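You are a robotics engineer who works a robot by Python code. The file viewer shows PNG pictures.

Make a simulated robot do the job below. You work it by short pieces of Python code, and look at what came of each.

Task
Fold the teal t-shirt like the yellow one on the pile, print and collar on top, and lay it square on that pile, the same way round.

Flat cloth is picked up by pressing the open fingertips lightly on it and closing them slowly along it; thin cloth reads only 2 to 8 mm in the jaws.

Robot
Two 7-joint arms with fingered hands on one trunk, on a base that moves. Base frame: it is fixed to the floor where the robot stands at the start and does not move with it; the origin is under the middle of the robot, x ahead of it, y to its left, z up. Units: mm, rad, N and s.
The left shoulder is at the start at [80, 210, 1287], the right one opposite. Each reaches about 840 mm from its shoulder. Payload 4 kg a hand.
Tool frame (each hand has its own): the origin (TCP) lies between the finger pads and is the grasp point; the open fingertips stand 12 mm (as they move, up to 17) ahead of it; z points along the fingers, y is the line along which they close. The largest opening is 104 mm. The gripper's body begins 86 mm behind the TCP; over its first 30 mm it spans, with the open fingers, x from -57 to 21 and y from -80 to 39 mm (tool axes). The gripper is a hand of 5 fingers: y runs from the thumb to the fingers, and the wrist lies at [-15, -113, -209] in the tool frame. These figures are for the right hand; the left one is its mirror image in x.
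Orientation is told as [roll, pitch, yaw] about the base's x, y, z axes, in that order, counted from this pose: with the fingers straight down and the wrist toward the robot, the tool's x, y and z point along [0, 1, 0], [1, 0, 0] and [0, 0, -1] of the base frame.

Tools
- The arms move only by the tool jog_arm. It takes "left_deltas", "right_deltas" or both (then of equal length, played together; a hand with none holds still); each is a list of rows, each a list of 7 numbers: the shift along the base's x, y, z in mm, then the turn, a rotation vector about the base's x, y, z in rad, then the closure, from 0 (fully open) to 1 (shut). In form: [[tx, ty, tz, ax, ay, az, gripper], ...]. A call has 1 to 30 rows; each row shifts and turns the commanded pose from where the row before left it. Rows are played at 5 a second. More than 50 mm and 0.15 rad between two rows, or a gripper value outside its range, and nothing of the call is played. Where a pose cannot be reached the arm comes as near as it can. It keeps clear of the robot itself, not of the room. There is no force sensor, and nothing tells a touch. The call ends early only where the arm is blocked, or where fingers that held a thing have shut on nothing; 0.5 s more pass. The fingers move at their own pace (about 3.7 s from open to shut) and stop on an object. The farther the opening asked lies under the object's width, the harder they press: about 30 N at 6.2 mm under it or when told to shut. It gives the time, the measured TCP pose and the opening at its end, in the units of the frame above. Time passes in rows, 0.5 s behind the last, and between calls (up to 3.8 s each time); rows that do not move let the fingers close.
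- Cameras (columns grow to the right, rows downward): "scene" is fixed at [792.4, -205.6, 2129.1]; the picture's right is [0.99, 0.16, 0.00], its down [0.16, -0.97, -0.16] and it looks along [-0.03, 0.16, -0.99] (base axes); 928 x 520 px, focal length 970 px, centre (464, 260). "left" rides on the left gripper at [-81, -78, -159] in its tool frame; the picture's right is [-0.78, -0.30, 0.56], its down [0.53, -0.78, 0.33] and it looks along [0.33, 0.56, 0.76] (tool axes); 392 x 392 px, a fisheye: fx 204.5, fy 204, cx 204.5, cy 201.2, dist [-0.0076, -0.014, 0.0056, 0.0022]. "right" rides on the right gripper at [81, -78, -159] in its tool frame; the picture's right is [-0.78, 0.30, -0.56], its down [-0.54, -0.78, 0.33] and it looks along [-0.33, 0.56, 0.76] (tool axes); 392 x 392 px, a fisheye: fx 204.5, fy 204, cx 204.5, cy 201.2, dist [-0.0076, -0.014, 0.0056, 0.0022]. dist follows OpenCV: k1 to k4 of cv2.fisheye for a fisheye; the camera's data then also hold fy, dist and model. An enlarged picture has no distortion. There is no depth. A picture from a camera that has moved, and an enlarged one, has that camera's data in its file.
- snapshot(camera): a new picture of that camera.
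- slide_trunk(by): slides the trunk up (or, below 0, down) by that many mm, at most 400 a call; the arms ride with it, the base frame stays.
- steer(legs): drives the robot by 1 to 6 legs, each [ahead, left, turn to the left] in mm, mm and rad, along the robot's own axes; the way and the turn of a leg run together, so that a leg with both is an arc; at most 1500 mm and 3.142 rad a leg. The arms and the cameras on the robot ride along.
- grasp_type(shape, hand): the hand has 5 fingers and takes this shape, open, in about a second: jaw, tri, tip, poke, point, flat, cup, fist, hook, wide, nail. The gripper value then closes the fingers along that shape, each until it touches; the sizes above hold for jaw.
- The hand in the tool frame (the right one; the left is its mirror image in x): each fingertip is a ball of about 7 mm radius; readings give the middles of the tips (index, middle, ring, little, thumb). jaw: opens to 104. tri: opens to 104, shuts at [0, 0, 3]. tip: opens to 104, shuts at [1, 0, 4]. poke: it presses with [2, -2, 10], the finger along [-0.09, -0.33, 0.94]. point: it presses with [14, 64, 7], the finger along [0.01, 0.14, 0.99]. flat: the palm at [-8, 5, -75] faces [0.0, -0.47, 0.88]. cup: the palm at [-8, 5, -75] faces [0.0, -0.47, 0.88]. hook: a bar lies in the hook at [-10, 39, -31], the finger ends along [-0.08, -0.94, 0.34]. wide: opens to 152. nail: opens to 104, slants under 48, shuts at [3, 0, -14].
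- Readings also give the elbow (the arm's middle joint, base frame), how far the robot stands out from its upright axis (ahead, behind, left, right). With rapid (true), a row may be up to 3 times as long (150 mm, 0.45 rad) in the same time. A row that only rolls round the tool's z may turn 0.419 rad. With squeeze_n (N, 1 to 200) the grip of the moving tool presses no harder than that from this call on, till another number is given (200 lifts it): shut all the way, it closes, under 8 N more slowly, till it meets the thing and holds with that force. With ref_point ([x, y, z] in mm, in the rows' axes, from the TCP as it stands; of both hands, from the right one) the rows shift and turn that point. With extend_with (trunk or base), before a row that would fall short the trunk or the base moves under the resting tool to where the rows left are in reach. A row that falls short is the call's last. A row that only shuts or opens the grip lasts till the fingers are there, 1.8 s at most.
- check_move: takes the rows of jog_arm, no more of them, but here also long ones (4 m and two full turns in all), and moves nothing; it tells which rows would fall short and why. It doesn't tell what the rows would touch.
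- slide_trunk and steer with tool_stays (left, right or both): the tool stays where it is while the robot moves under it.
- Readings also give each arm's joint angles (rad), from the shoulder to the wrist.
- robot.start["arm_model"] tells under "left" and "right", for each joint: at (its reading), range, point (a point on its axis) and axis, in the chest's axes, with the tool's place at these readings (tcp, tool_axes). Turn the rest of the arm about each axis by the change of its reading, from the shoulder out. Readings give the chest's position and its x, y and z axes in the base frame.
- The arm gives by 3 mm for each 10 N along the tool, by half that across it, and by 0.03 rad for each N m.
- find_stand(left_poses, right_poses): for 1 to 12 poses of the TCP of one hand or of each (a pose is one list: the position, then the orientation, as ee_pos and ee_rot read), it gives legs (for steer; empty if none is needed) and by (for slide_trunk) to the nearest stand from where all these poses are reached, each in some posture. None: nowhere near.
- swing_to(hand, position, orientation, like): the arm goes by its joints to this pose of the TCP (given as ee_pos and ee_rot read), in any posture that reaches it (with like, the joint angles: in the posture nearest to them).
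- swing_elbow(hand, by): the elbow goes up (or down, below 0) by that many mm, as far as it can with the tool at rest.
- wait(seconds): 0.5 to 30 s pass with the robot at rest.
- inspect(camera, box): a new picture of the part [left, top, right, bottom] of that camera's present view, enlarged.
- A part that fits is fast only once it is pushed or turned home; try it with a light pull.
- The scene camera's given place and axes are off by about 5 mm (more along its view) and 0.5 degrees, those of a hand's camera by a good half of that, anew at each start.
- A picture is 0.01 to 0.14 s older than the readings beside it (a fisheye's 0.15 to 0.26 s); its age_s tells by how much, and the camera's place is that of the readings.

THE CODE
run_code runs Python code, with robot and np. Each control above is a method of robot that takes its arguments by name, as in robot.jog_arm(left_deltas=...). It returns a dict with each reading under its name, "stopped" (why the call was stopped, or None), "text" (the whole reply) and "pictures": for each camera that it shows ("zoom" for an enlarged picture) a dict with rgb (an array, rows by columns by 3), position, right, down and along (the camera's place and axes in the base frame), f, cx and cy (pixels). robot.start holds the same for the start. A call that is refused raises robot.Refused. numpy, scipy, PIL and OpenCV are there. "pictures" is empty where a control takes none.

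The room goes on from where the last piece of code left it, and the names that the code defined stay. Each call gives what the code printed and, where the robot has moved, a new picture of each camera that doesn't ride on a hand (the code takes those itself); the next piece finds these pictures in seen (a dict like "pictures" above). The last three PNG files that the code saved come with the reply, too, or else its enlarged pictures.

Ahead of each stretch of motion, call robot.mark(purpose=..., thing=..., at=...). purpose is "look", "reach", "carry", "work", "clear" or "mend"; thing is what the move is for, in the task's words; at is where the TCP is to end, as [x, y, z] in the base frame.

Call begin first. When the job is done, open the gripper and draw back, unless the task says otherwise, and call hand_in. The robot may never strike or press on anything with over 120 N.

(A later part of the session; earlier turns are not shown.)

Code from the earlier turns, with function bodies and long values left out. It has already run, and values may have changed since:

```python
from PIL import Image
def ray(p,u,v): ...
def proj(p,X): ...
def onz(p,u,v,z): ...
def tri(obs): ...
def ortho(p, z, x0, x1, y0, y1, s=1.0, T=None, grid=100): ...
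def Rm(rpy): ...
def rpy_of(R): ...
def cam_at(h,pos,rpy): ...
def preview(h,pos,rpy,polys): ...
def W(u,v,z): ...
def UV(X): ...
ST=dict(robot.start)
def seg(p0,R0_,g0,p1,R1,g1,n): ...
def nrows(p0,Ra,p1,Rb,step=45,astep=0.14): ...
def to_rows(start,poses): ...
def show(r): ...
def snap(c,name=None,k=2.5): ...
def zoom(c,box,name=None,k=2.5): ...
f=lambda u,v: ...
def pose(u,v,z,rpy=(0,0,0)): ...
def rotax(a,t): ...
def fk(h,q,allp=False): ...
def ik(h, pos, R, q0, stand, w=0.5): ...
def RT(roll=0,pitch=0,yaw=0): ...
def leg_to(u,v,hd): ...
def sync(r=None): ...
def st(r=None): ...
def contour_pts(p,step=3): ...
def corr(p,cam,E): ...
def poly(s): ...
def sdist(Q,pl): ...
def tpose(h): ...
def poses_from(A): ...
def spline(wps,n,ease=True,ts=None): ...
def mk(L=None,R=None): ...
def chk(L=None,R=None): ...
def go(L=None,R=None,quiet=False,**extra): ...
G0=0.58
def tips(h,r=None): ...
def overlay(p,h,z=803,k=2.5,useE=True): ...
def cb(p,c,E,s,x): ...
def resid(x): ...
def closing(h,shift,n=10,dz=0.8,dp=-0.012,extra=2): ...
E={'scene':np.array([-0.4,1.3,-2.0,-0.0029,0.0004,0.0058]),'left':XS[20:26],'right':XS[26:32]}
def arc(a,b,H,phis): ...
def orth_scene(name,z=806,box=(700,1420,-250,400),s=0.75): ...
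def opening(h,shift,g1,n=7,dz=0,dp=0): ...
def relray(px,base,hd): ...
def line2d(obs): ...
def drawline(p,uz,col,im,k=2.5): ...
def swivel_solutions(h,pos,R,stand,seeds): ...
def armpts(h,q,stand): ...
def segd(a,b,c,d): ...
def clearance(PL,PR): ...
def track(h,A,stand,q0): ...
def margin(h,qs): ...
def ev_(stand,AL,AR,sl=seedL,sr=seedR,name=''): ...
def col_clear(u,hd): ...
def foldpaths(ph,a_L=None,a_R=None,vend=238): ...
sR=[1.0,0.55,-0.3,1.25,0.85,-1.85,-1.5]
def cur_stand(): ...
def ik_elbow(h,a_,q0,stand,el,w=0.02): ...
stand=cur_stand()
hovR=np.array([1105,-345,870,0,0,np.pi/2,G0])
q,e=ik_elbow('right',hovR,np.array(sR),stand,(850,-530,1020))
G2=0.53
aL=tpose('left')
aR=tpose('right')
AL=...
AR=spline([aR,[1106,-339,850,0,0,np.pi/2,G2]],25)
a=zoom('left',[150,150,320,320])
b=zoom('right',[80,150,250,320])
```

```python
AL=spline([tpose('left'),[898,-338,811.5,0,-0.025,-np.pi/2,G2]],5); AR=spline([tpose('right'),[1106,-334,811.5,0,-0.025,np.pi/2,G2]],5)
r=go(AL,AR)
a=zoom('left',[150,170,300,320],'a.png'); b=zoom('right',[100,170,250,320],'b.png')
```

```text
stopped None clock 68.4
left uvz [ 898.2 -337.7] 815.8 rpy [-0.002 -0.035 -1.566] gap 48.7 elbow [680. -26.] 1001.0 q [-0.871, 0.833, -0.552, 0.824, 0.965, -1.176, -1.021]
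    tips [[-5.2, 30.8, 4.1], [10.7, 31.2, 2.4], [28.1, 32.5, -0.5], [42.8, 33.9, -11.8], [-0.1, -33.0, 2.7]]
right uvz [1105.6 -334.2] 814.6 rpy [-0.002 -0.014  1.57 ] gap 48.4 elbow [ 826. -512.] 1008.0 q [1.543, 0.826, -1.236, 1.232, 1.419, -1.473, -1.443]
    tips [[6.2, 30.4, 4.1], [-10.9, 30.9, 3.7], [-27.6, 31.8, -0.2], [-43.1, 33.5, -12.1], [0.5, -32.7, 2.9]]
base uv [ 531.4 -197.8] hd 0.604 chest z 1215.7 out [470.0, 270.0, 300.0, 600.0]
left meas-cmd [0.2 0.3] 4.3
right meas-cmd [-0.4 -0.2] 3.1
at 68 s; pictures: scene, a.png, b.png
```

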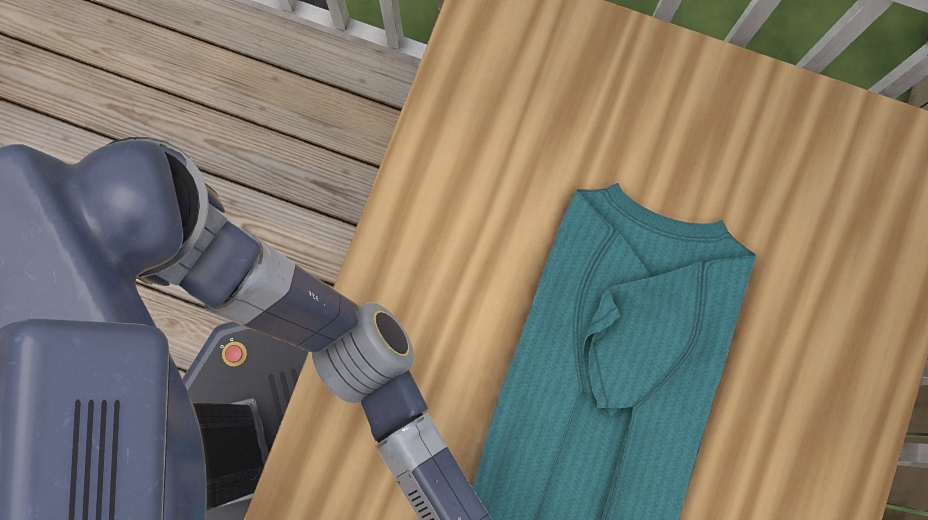

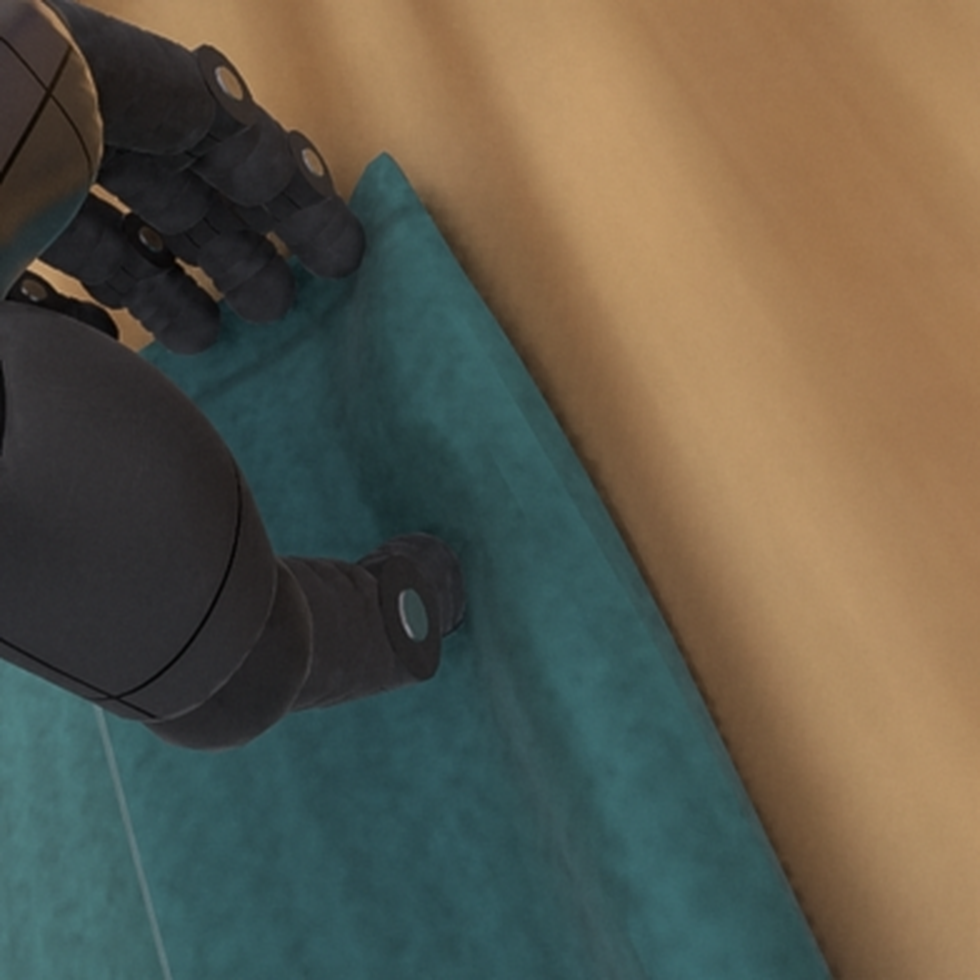

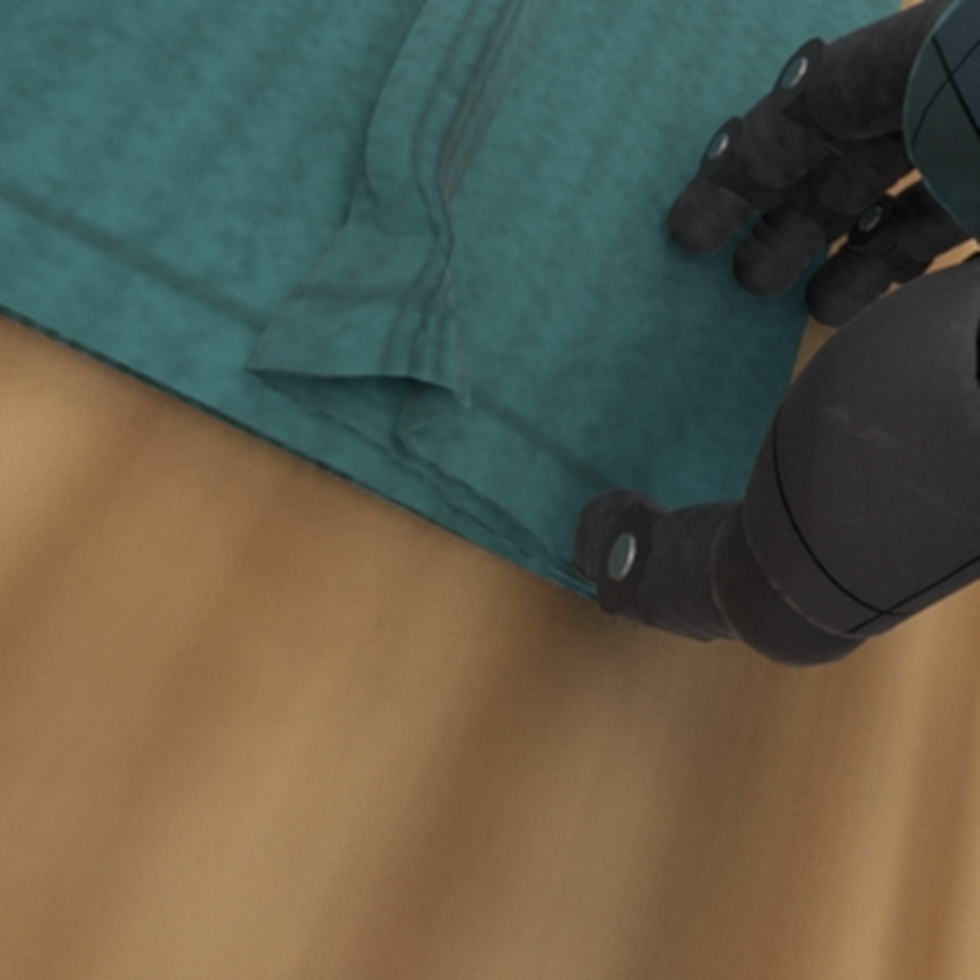

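```python
r=go(closing('left',(0,23),n=11,dz=1.0,dp=0),closing('right',(0,23),n=11,dz=0.3,dp=0),squeeze_n=12)
a=zoom('left',[150,170,300,320],'a.png'); b=zoom('right',[60,130,250,320],'b.png'); S=orth_scene('c.png',z=808)
```

```text
stopped None clock 71.5
left uvz [ 898.1 -315.1] 815.4 rpy [-0.002 -0.035 -1.568] gap 14.6 elbow [673. -12.] 992.0 q [-0.81, 0.792, -0.552, 0.895, 0.956, -1.22, -1.035]
    tips [[-5.9, 13.3, 2.9], [10.1, 12.4, 1.9], [28.1, 10.1, 0.4], [43.6, 10.9, -11.4], [-1.8, -5.8, -0.2]]
right uvz [1105.6 -311.1] 814.0 rpy [ 0.002 -0.023  1.57 ] gap 11.2 elbow [ 830. -508.] 1006.0 q [1.515, 0.819, -1.257, 1.26, 1.422, -1.438, -1.391]
    tips [[6.0, 11.8, 4.4], [-12.0, 12.7, 4.3], [-28.5, 7.7, -0.1], [-42.8, 10.3, -11.8], [1.1, -7.3, 0.5]]
base uv [ 531.4 -197.8] hd 0.604 chest z 1215.2 out [480.0, 270.0, 300.0, 590.0]
left meas-cmd [ 0.1 -0.1] 2.9
right meas-cmd [-0.4 -0.1] 2.2
at 72 s; pictures: scene, a.png, b.png, c.png
```

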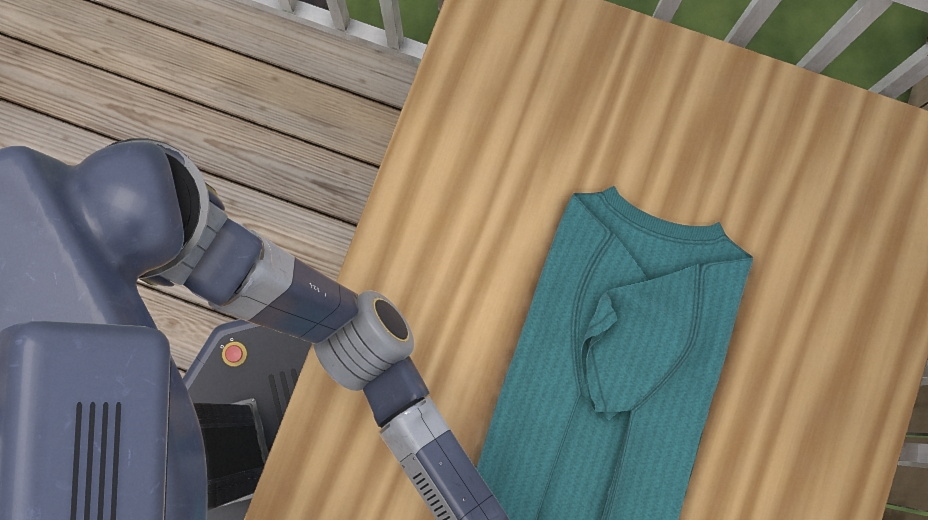

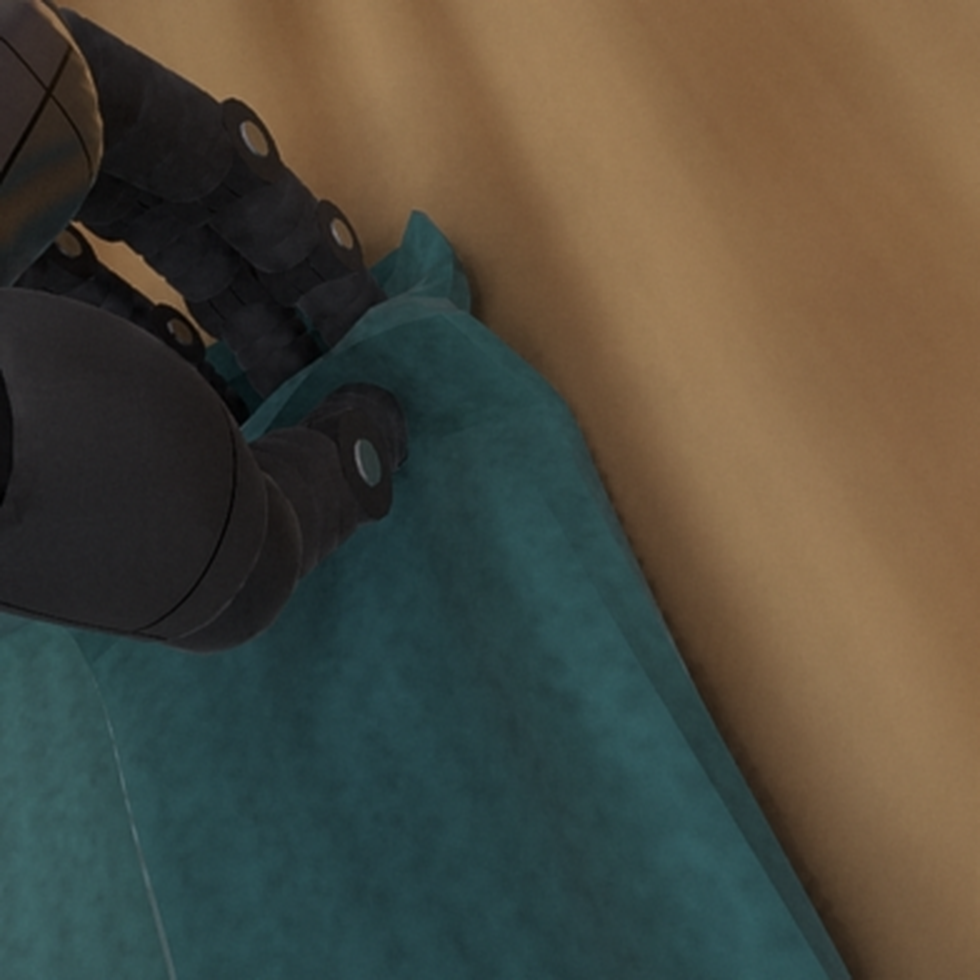

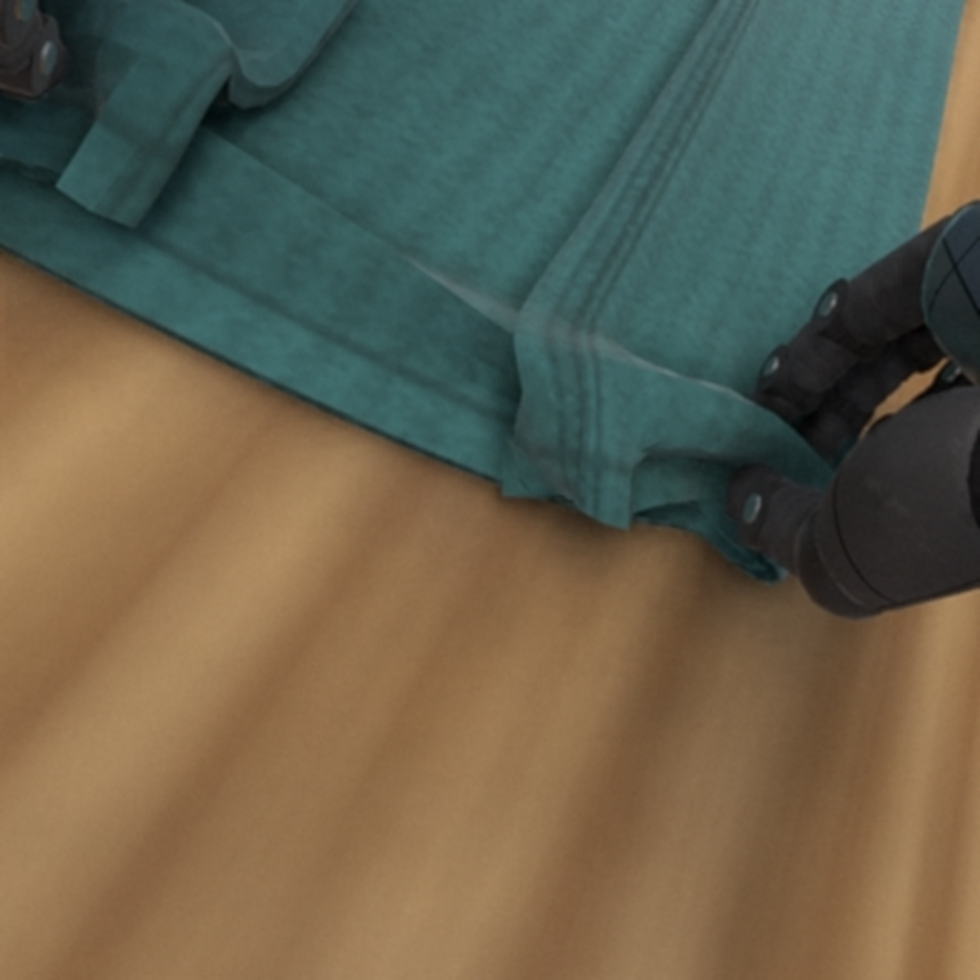

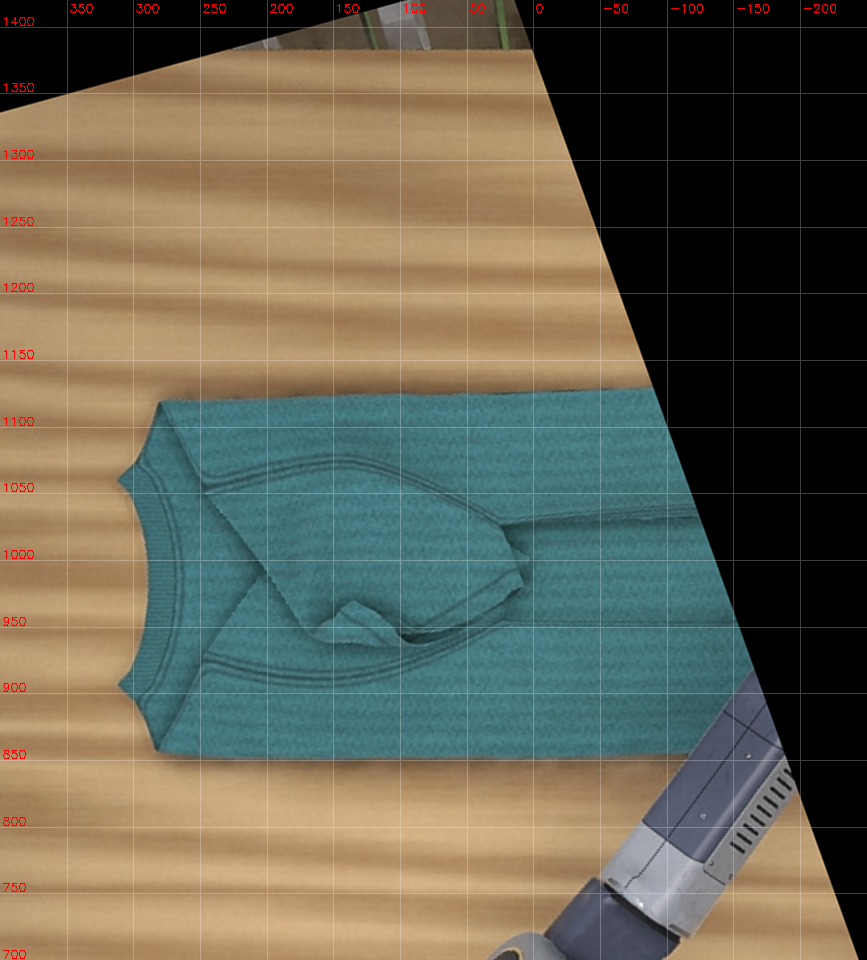

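```python
fL=tpose('left'); fR=tpose('right'); fL[2]=815; fR[2]=814
def foldpaths(ph,vend=218):
    AL=arc(fL,np.array([882,vend,836,0,0,-np.pi/2,1]),185,ph)
    AR=arc(fR,np.array([1095,vend,836,0,-0.35,np.pi/2,1]),185,ph)
    AL[:,3]+=0.2*np.sin(ph); AL[:,4]+=-0.25*np.sin(ph); AR[:,4]+=-0.15*np.sin(ph)
    return AL,AR
ph1=np.pi/2*np.array([0.04,0.1,0.18,0.27,0.36,0.45,0.54,0.63,0.72,0.81,0.89,0.96,1.0]); ph2=np.pi-np.r_[ph1[::-1][1:],0]
AL,AR=foldpaths(np.r_[ph1,ph2]); r=chk(AL,AR)
ql,qr=ev_(cur_stand(),AL[::3],AR[::3],ST['left_joint angles'],ST['right_joint angles'])
```

```text
left_deltas 26 max step 36.6 0.043
right_deltas 26 max step 36.4 0.031
every row is in reach
left fingertips at the last pose, as now bent (base frame): [[898.0, 39.0, 833.0], [914.0, 36.0, 834.0], [932.0, 36.0, 835.0], [947.0, 32.0, 848.0], [907.0, 57.0, 836.0]]
right fingertips at the last pose, as now bent (base frame): [[1113.0, 23.0, 836.0], [1130.0, 20.0, 836.0], [1146.0, 12.0, 839.0], [1160.0, 7.0, 851.0], [1115.0, 4.0, 833.0]]
 (np.float64(531.3824562350856), np.float64(-197.83302354654373), np.float64(0.6044955592153876), 1215.2) errL [0. 0. 0. 0. 0. 0. 0. 0. 0.] errR [0. 0. 0. 0. 0. 0. 0. 0. 0.] clear [108. 122. 129. 130. 131. 131. 132. 133. 133.]
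   mL [1.06 1.19 1.95 0.68 1.49 0.04 1.05] mR [0.37 1.16 1.39 0.38 1.38 0.4  1.62] elbow z 975.0 999.0
at 72 s; pictures: scene
```

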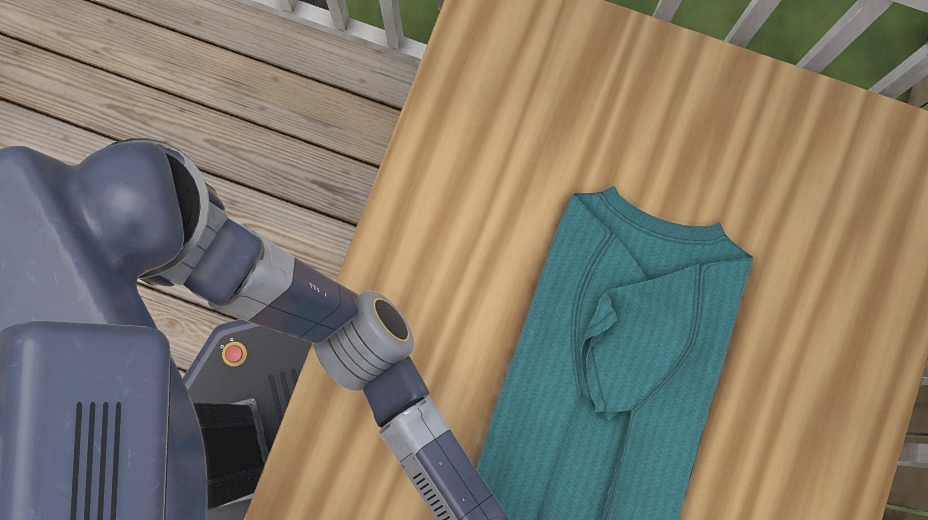

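```python
robot.mark(purpose="work",thing="the teal t-shirt: fold the hem up to the shoulders",at=W(1095,218,836).tolist())
AL,AR=foldpaths(ph1); r=go(AL,AR); snap('left','a.png'); snap('right','b.png')
```

```text
stopped None clock 75.6
left uvz [889.2 -46.1] 1010.5 rpy [ 0.197 -0.262 -1.571] gap 6.2 elbow [637. 113.] 982.0 q [-0.115, 0.742, -0.347, 1.553, 1.262, -1.85, -1.176]
    tips [[-6.4, 12.4, 4.2], [11.4, 10.2, 4.3], [28.0, 6.4, 1.4], [43.5, 6.9, -11.7], [-0.8, -5.4, 1.1]]
right uvz [1100.7  -46. ] 1010.0 rpy [ 0.003 -0.335  1.565] gap 10.5 elbow [ 938. -434.] 1048.0 q [0.981, 1.011, -1.047, 1.484, 1.562, -1.204, -0.737]
    tips [[6.0, 11.8, 4.4], [-11.4, 11.8, 3.5], [-28.2, 7.3, 0.5], [-41.8, 9.3, -12.0], [1.1, -7.3, 0.5]]
base uv [ 531.4 -197.8] hd 0.604 chest z 1215.7 out [620.0, 270.0, 280.0, 500.0]
left meas-cmd [-0.8  2.4] 0.0
right meas-cmd [0.2 0.5] 0.0
at 76 s; pictures: scene, a.png, b.png
```

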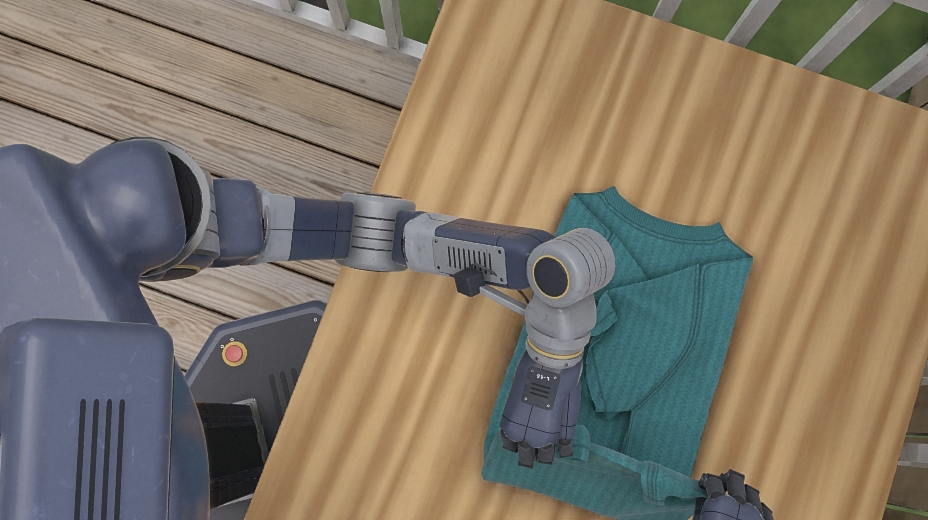

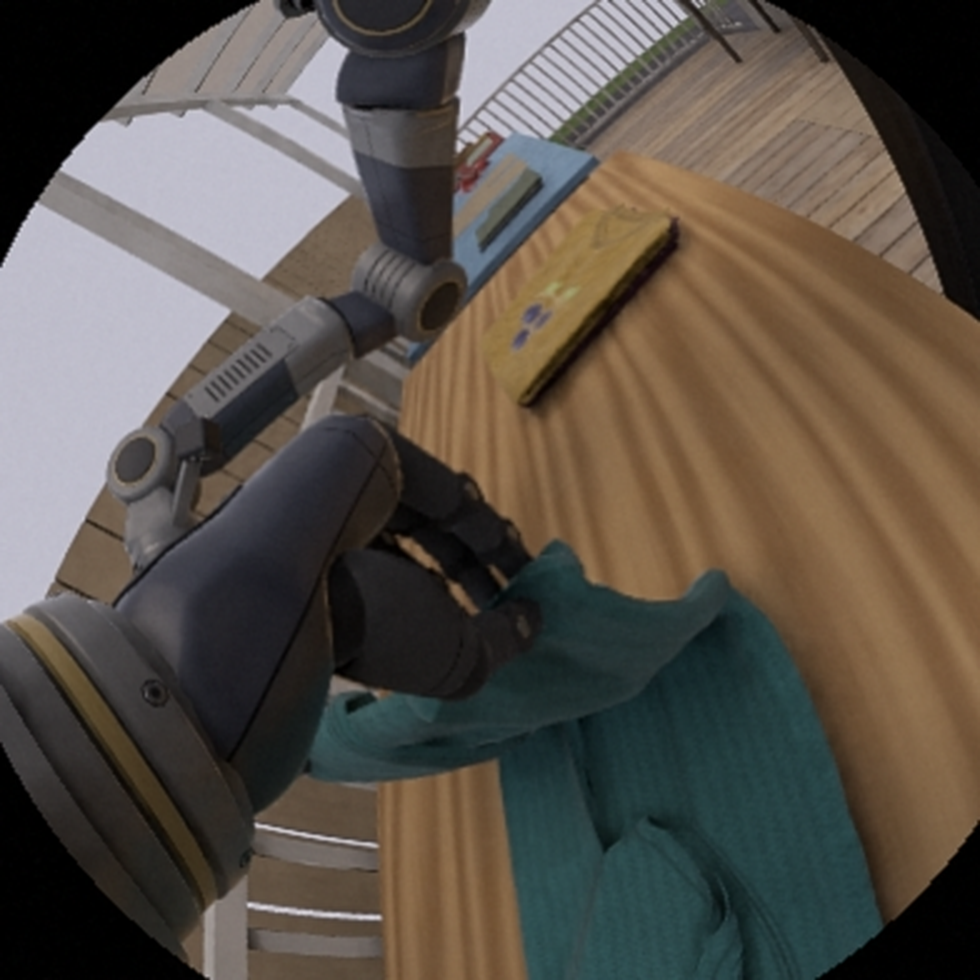

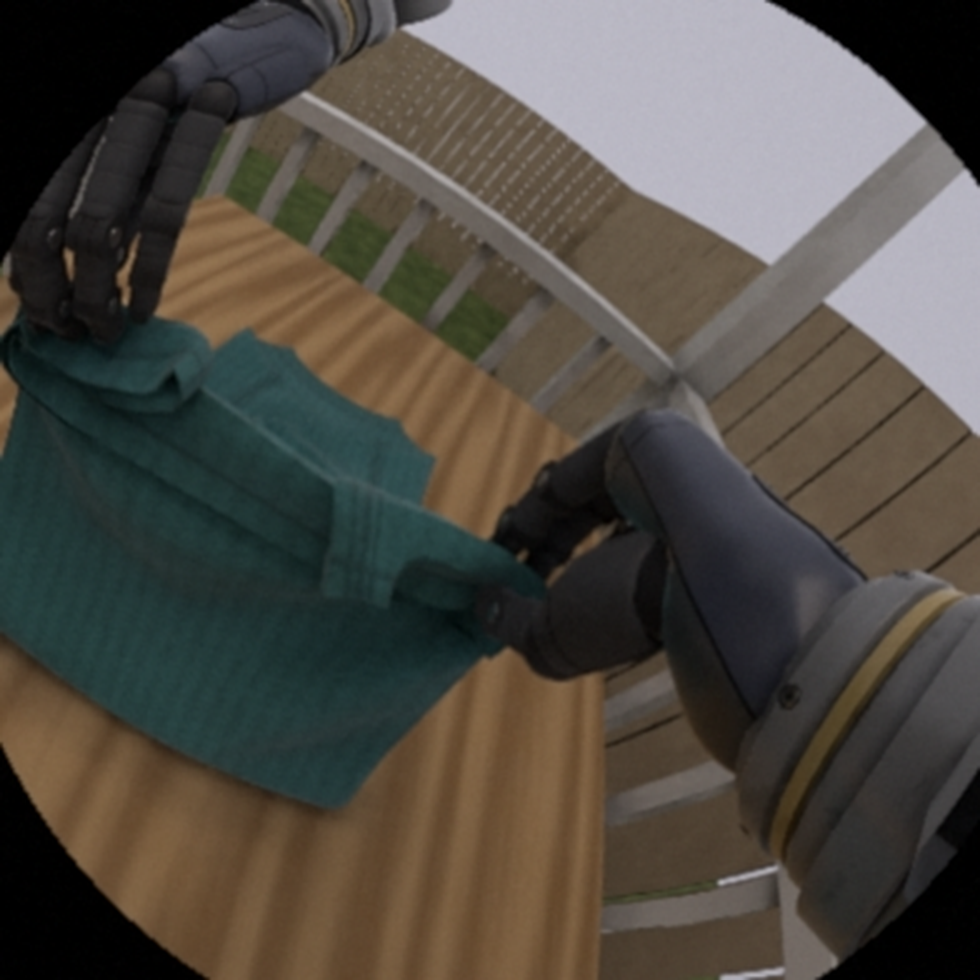

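```python
AL,AR=foldpaths(ph2); r=chk(AL,AR)
if 'every row is in reach' in r['text']:
    r=go(AL,AR); snap('left','a.png'); snap('right','b.png'); S=orth_scene('c.png',z=815,box=(750,1220,-150,400),s=0.55)
```

```text
left_deltas 13 max step 36.1 0.043
right_deltas 13 max step 35.9 0.016
every row is in reach
left fingertips at the last pose, as now bent (base frame): [[899.0, 40.0, 832.0], [916.0, 39.0, 832.0], [933.0, 40.0, 835.0], [948.0, 36.0, 848.0], [907.0, 57.0, 835.0]]
right fingertips at the last pose, as now bent (base frame): [[1113.0, 23.0, 836.0], [1130.0, 20.0, 837.0], [1145.0, 11.0, 838.0], [1159.0, 6.0, 850.0], [1115.0, 4.0, 833.0]]
stopped None clock 79.5
left uvz [880.6 221.1] 835.9 rpy [-0.004 -0.005 -1.57 ] gap 6.2 elbow [612. 229.] 1051.0 q [0.323, 1.03, -0.911, 0.689, 1.349, -1.756, -1.93]
    tips [[-6.1, 10.5, 4.4], [11.4, 9.2, 3.3], [28.5, 4.9, 0.9], [43.5, 6.9, -11.7], [-1.1, -7.5, 1.9]]
right uvz [1094.9  220.8] 836.2 rpy [-0.002 -0.347  1.57 ] gap 10.5 elbow [ 930. -196.] 1055.0 q [0.005, 1.051, -0.827, 0.379, 1.682, -0.702, -1.253]
    tips [[6.0, 11.8, 4.4], [-11.4, 11.8, 3.5], [-28.2, 7.3, 0.5], [-41.8, 9.3, -12.0], [1.1, -7.3, 0.5]]
base uv [ 531.4 -197.8] hd 0.604 chest z 1215.5 out [760.0, 270.0, 380.0, 300.0]
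left meas-cmd [-1.4  3.1] -0.1
right meas-cmd [-0.1  2.8] 0.2
at 80 s; pictures: scene, a.png, b.png, c.png
```

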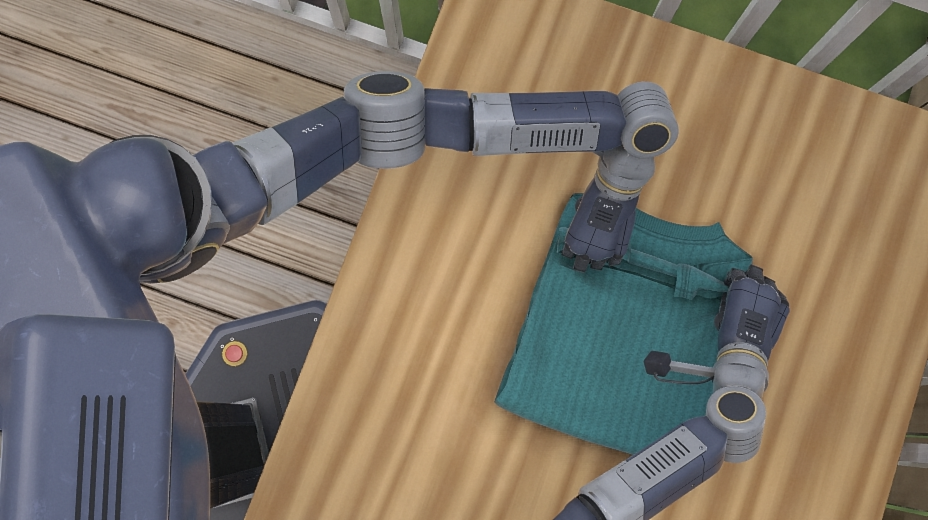

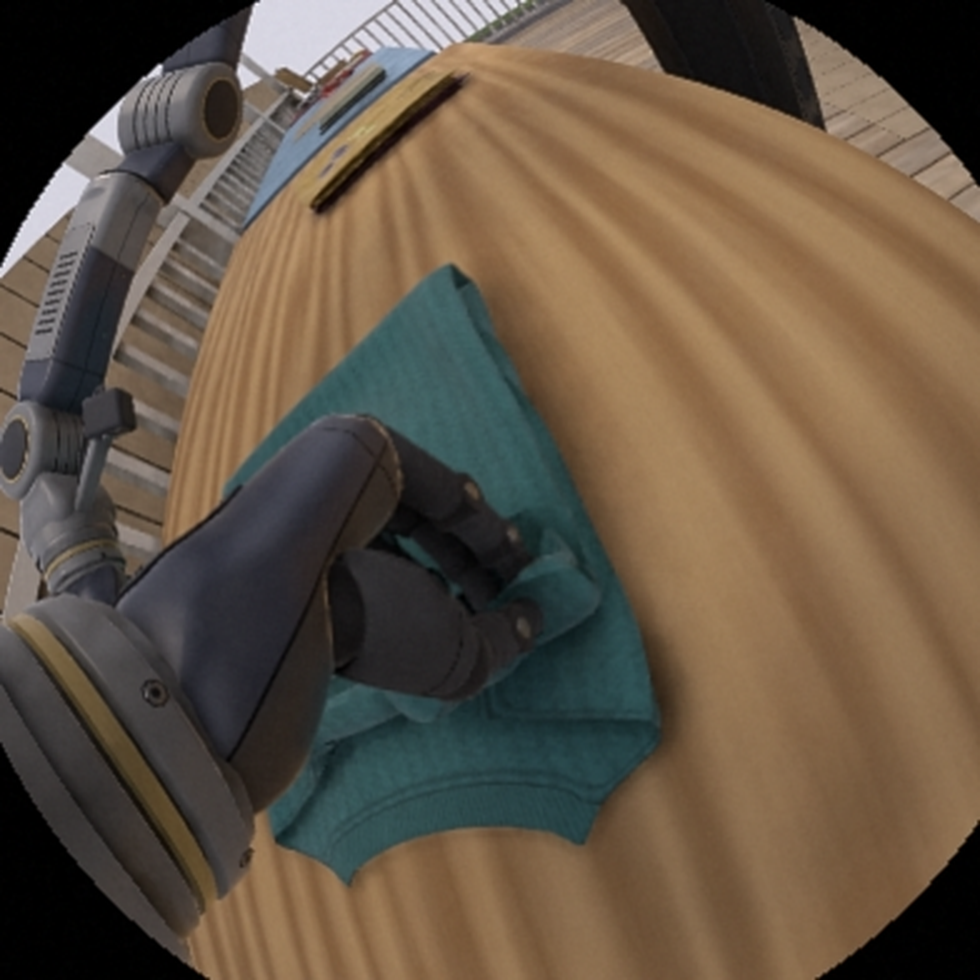

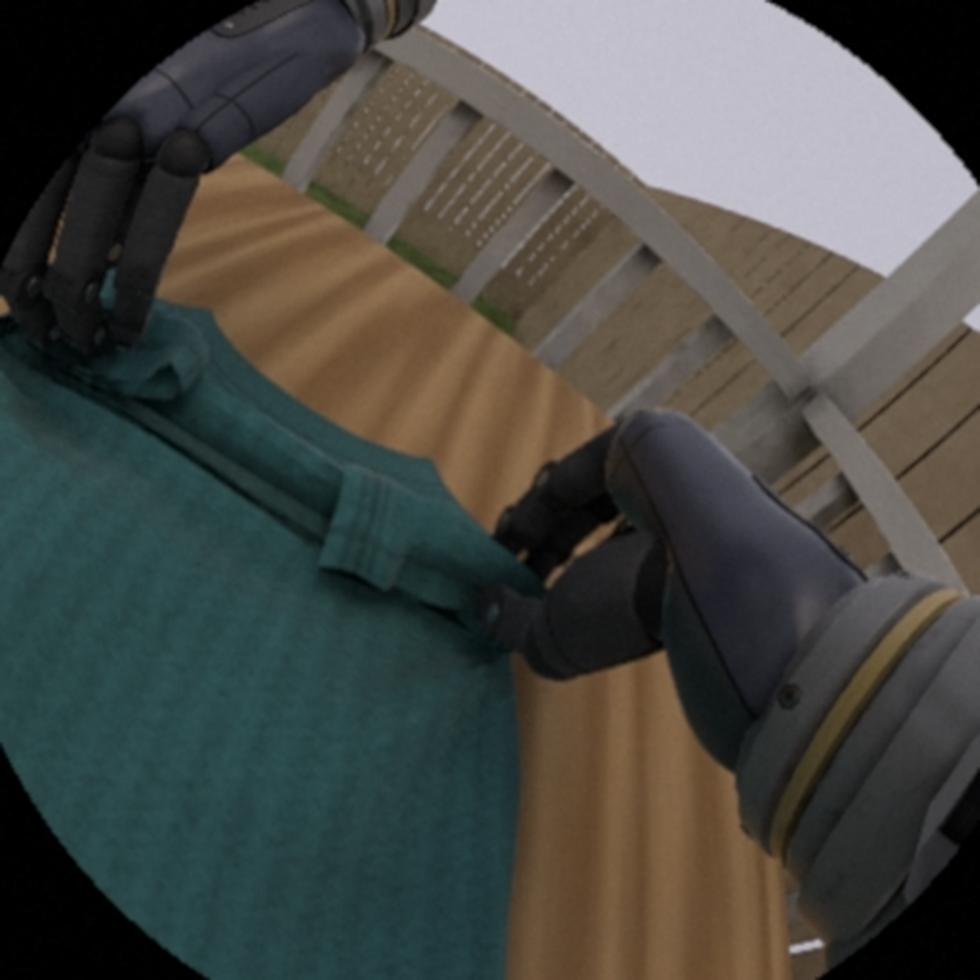

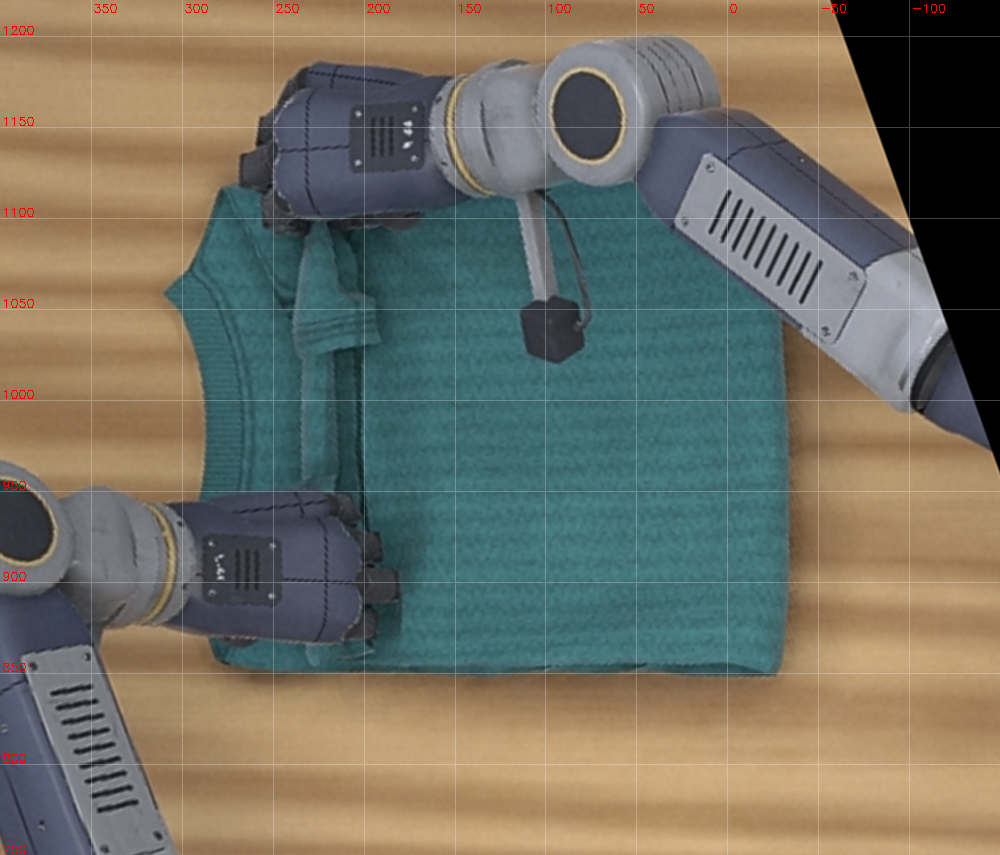

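```python
aL=tpose('left'); aR=tpose('right')
AL0=opening('left',(0,12),0.72,n=5,dz=-3); AR0=opening('right',(0,11),0.74,n=5,dz=1,dp=-0.1)
AL1=spline([AL0[-1],[882,292,832,0,0,-np.pi/2,0.68]],8,ease=False); AR1=spline([AR0[-1],[1093,255,840,0,-0.56,np.pi/2,0.74],[1091,284,842,0,-0.66,np.pi/2,0.74]],8,ease=False)
AL2=spline([AL1[-1],[880,290,860,0,0,-1.5,0.6],[860,215,915,0,-0.05,-1.05,0.4]],7); AR2=spline([AR1[-1],[1091,284,870,0,-0.64,np.pi/2,0.6],[1098,190,915,0,-0.4,np.pi/2,0.4]],7)
AL=np.vstack([AL0,AL1,AL2]); AR=np.vstack([AR0,AR1,AR2])
robot.mark(purpose="work",thing="the teal t-shirt: let go of the hem and smooth it",at=W(1098,190,915).tolist())
r=chk(AL,AR)
if 'every row is in reach' in r['text']:
    r=go(AL,AR); snap('left','a.png'); snap('right','b.png'); S=orth_scene('c.png',z=815,box=(750,1220,-150,400),s=0.55)
```

```text
left_deltas 20 max step 22.3 0.101
right_deltas 20 max step 25.7 0.056
right hand would fall short: row 9, 10, 11, 12, 13 (row 9: joint 4 at its end (1 is at the shoulder); short by 4.0 mm and 0.017 rad; another posture of the arm reaches the last pose; with extend_with the robot looks for a place from which the rows are in reach)
left fingertips at the last pose, as now bent (base frame): [[883.0, 40.0, 912.0], [898.0, 47.0, 913.0], [913.0, 57.0, 915.0], [927.0, 60.0, 928.0], [881.0, 58.0, 913.0]]
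right fingertips at the last pose, as now bent (base frame): [[1111.0, -5.0, 916.0], [1127.0, -8.0, 917.0], [1143.0, -17.0, 918.0], [1156.0, -22.0, 930.0], [1112.0, -24.0, 911.0]]
at 80 s; pictures: scene
```

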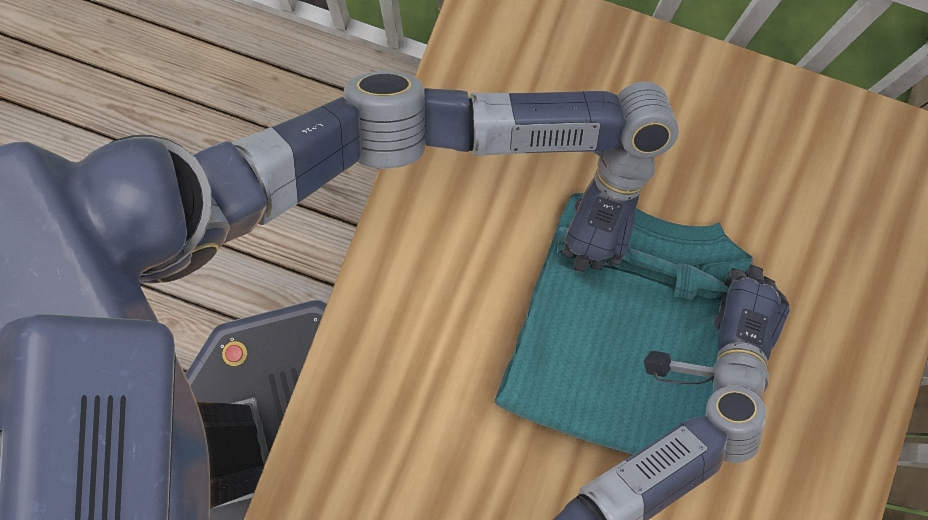

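```python
AR1=spline([AR0[-1],[1096,256,840,0,-0.52,1.32,0.74],[1096,286,841,0,-0.58,1.1,0.74]],8,ease=False)
AR2=spline([AR1[-1],[1096,284,870,0,-0.56,1.12,0.6],[1100,190,915,0,-0.35,1.4,0.4]],7)
AR=np.vstack([AR0,AR1,AR2])
r=chk(AL,AR)
if 'every row is in reach' in r['text']:
    r=go(AL,AR); snap('left','a.png'); snap('right','b.png'); S=orth_scene('c.png',z=815,box=(750,1220,-150,400),s=0.55)
```

```text
left_deltas 20 max step 22.3 0.101
right_deltas 20 max step 24.8 0.081
every row is in reach
left fingertips at the last pose, as now bent (base frame): [[883.0, 40.0, 912.0], [898.0, 47.0, 913.0], [913.0, 57.0, 915.0], [927.0, 60.0, 928.0], [881.0, 58.0, 913.0]]
right fingertips at the last pose, as now bent (base frame): [[1115.0, -5.0, 915.0], [1131.0, -11.0, 916.0], [1145.0, -22.0, 917.0], [1157.0, -29.0, 929.0], [1113.0, -24.0, 911.0]]
stopped None clock 84.9
left uvz [859.4 217.1] 915.5 rpy [-0.002 -0.056 -1.049] gap 61.7 elbow [540. 236.] 1019.0 q [0.602, 0.904, -0.843, 1.23, 1.36, -1.702, -1.278]
    tips [[-5.7, 37.8, 4.0], [10.8, 38.3, 4.4], [28.1, 38.6, 0.8], [42.6, 41.4, -12.6], [0.0, -39.3, 2.0]]
right uvz [1100.  191.] 914.7 rpy [-0.002 -0.349  1.396] gap 60.8 elbow [ 905. -224.] 1008.0 q [0.075, 0.869, -0.468, 0.929, 0.899, -0.867, -0.656]
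    tips [[6.2, 37.6, 3.6], [-10.8, 37.7, 4.2], [-27.9, 38.4, 0.2], [-43.5, 40.9, -11.3], [0.5, -38.8, 3.1]]
base uv [ 531.4 -197.8] hd 0.604 chest z 1215.1 out [760.0, 270.0, 420.0, 300.0]
left meas-cmd [-0.6  2.1] 0.5
right meas-cmd [-0.  1.] -0.3
at 85 s; pictures: scene, a.png, b.png, c.png
```

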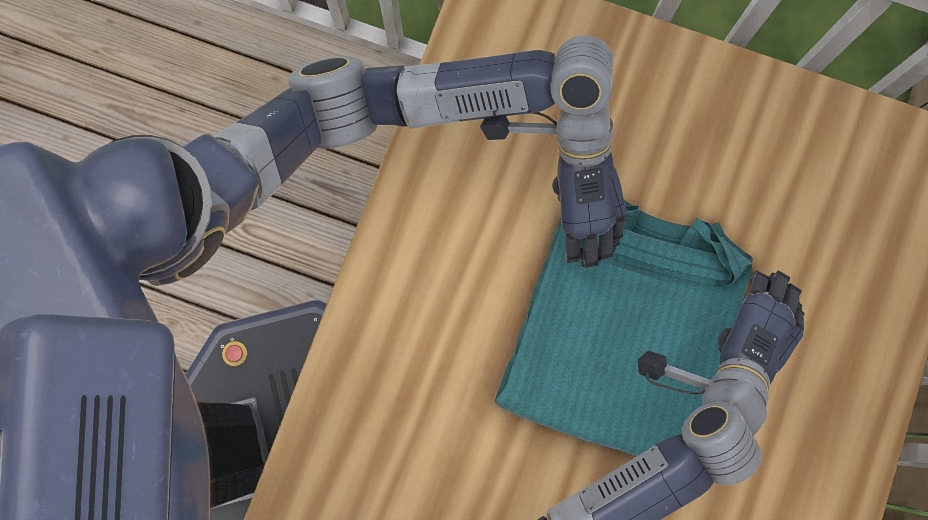

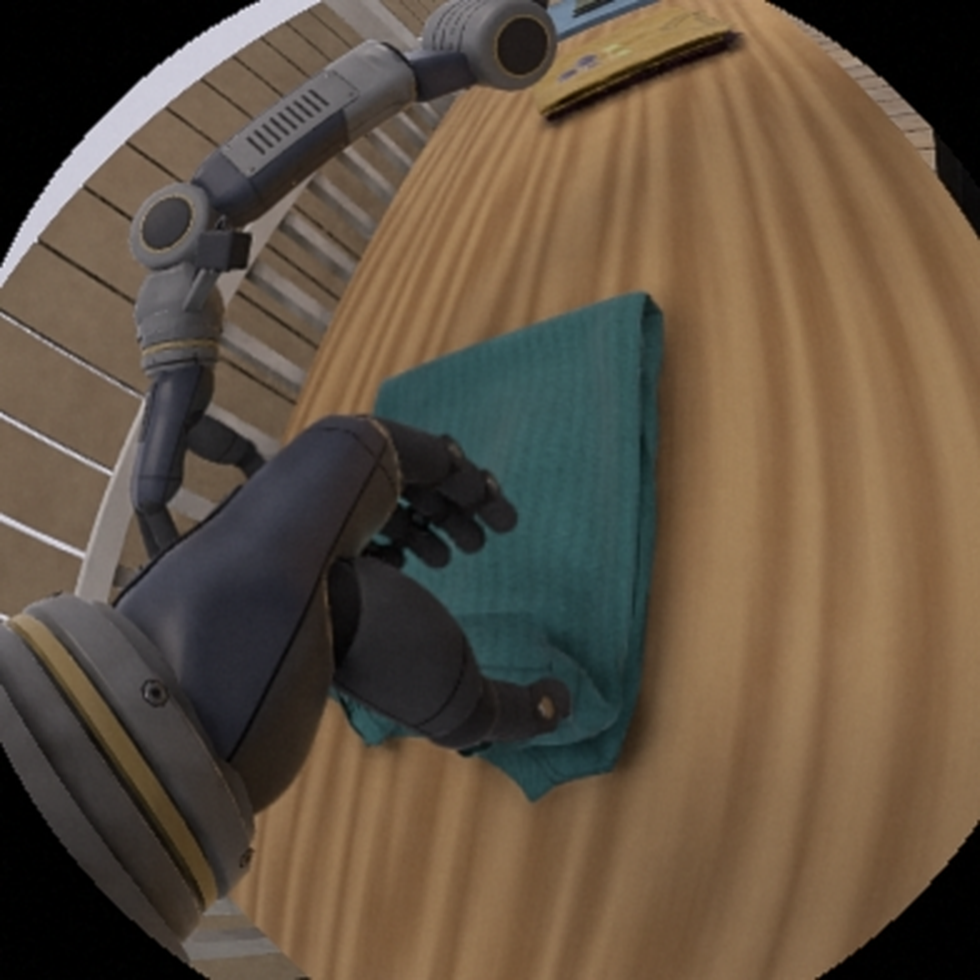

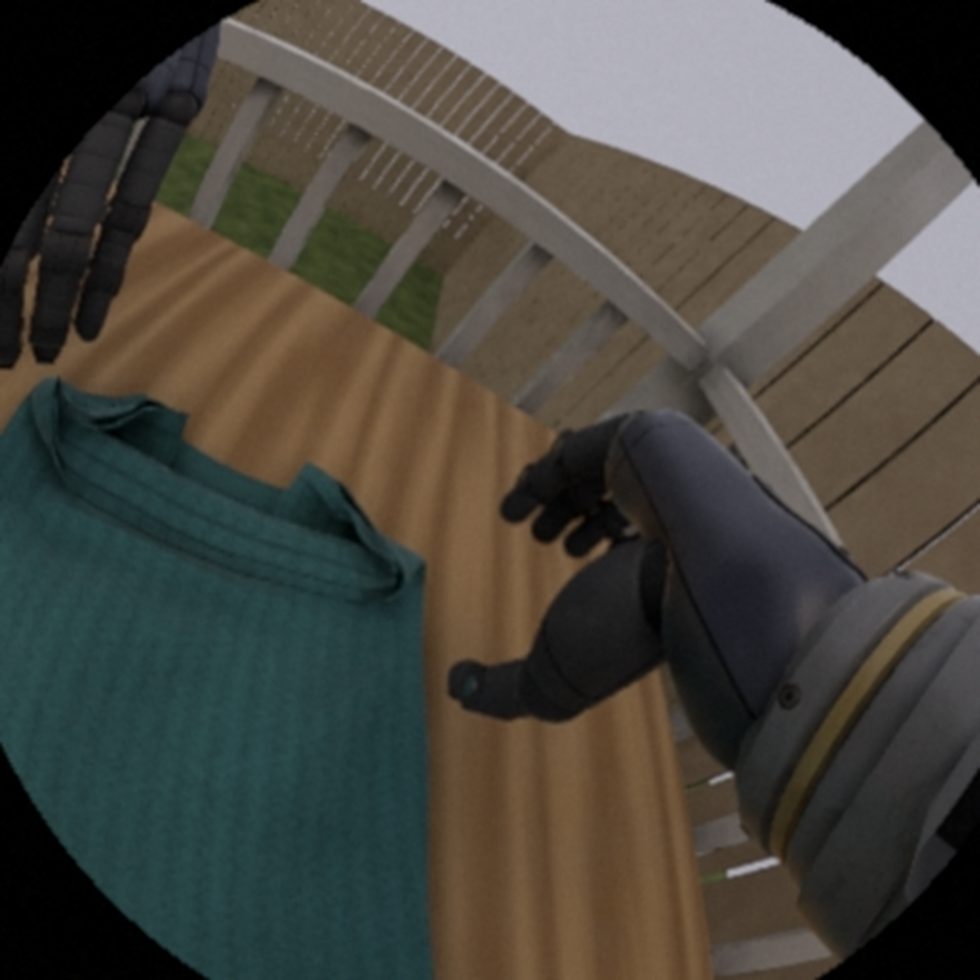

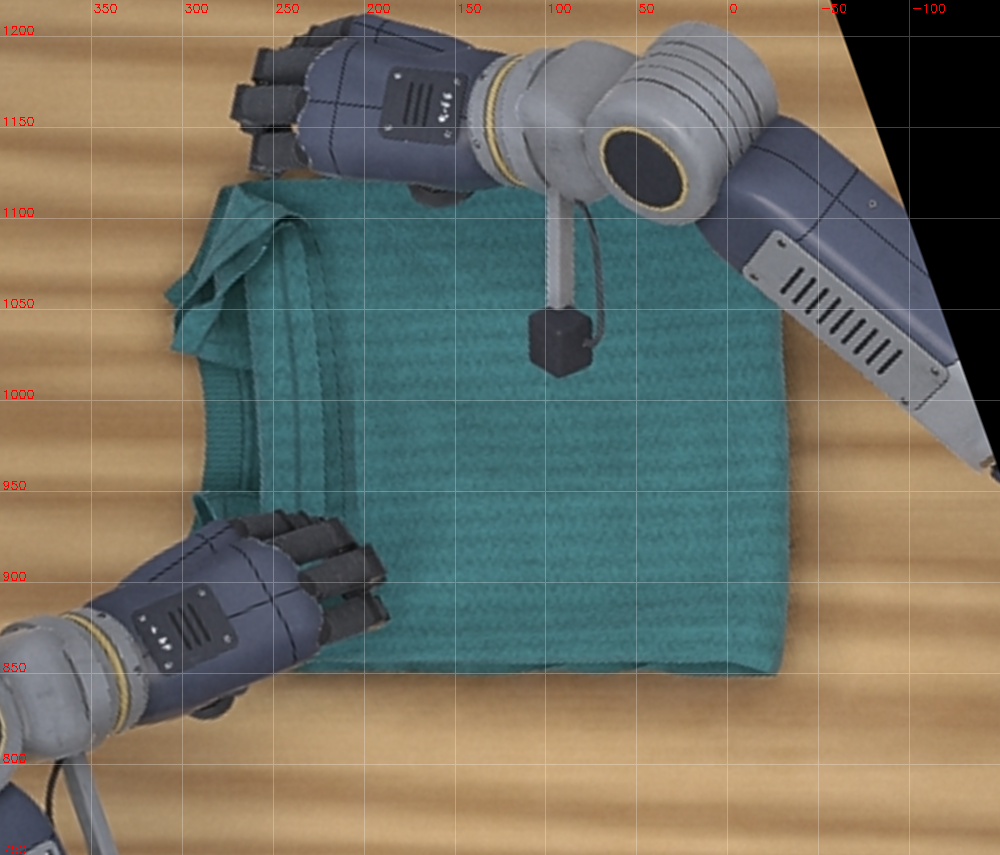

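```python
c=zoom('scene',[590,190,770,300],'c.png'); b=zoom('right',[10,130,190,280],'b.png'); a=zoom('left',[170,230,280,340],'a.png')
qs=corr(c,'scene',E); qb=corr(b,'right',E)
```

```text
at 85 s; pictures: c.png, b.png, a.png
```

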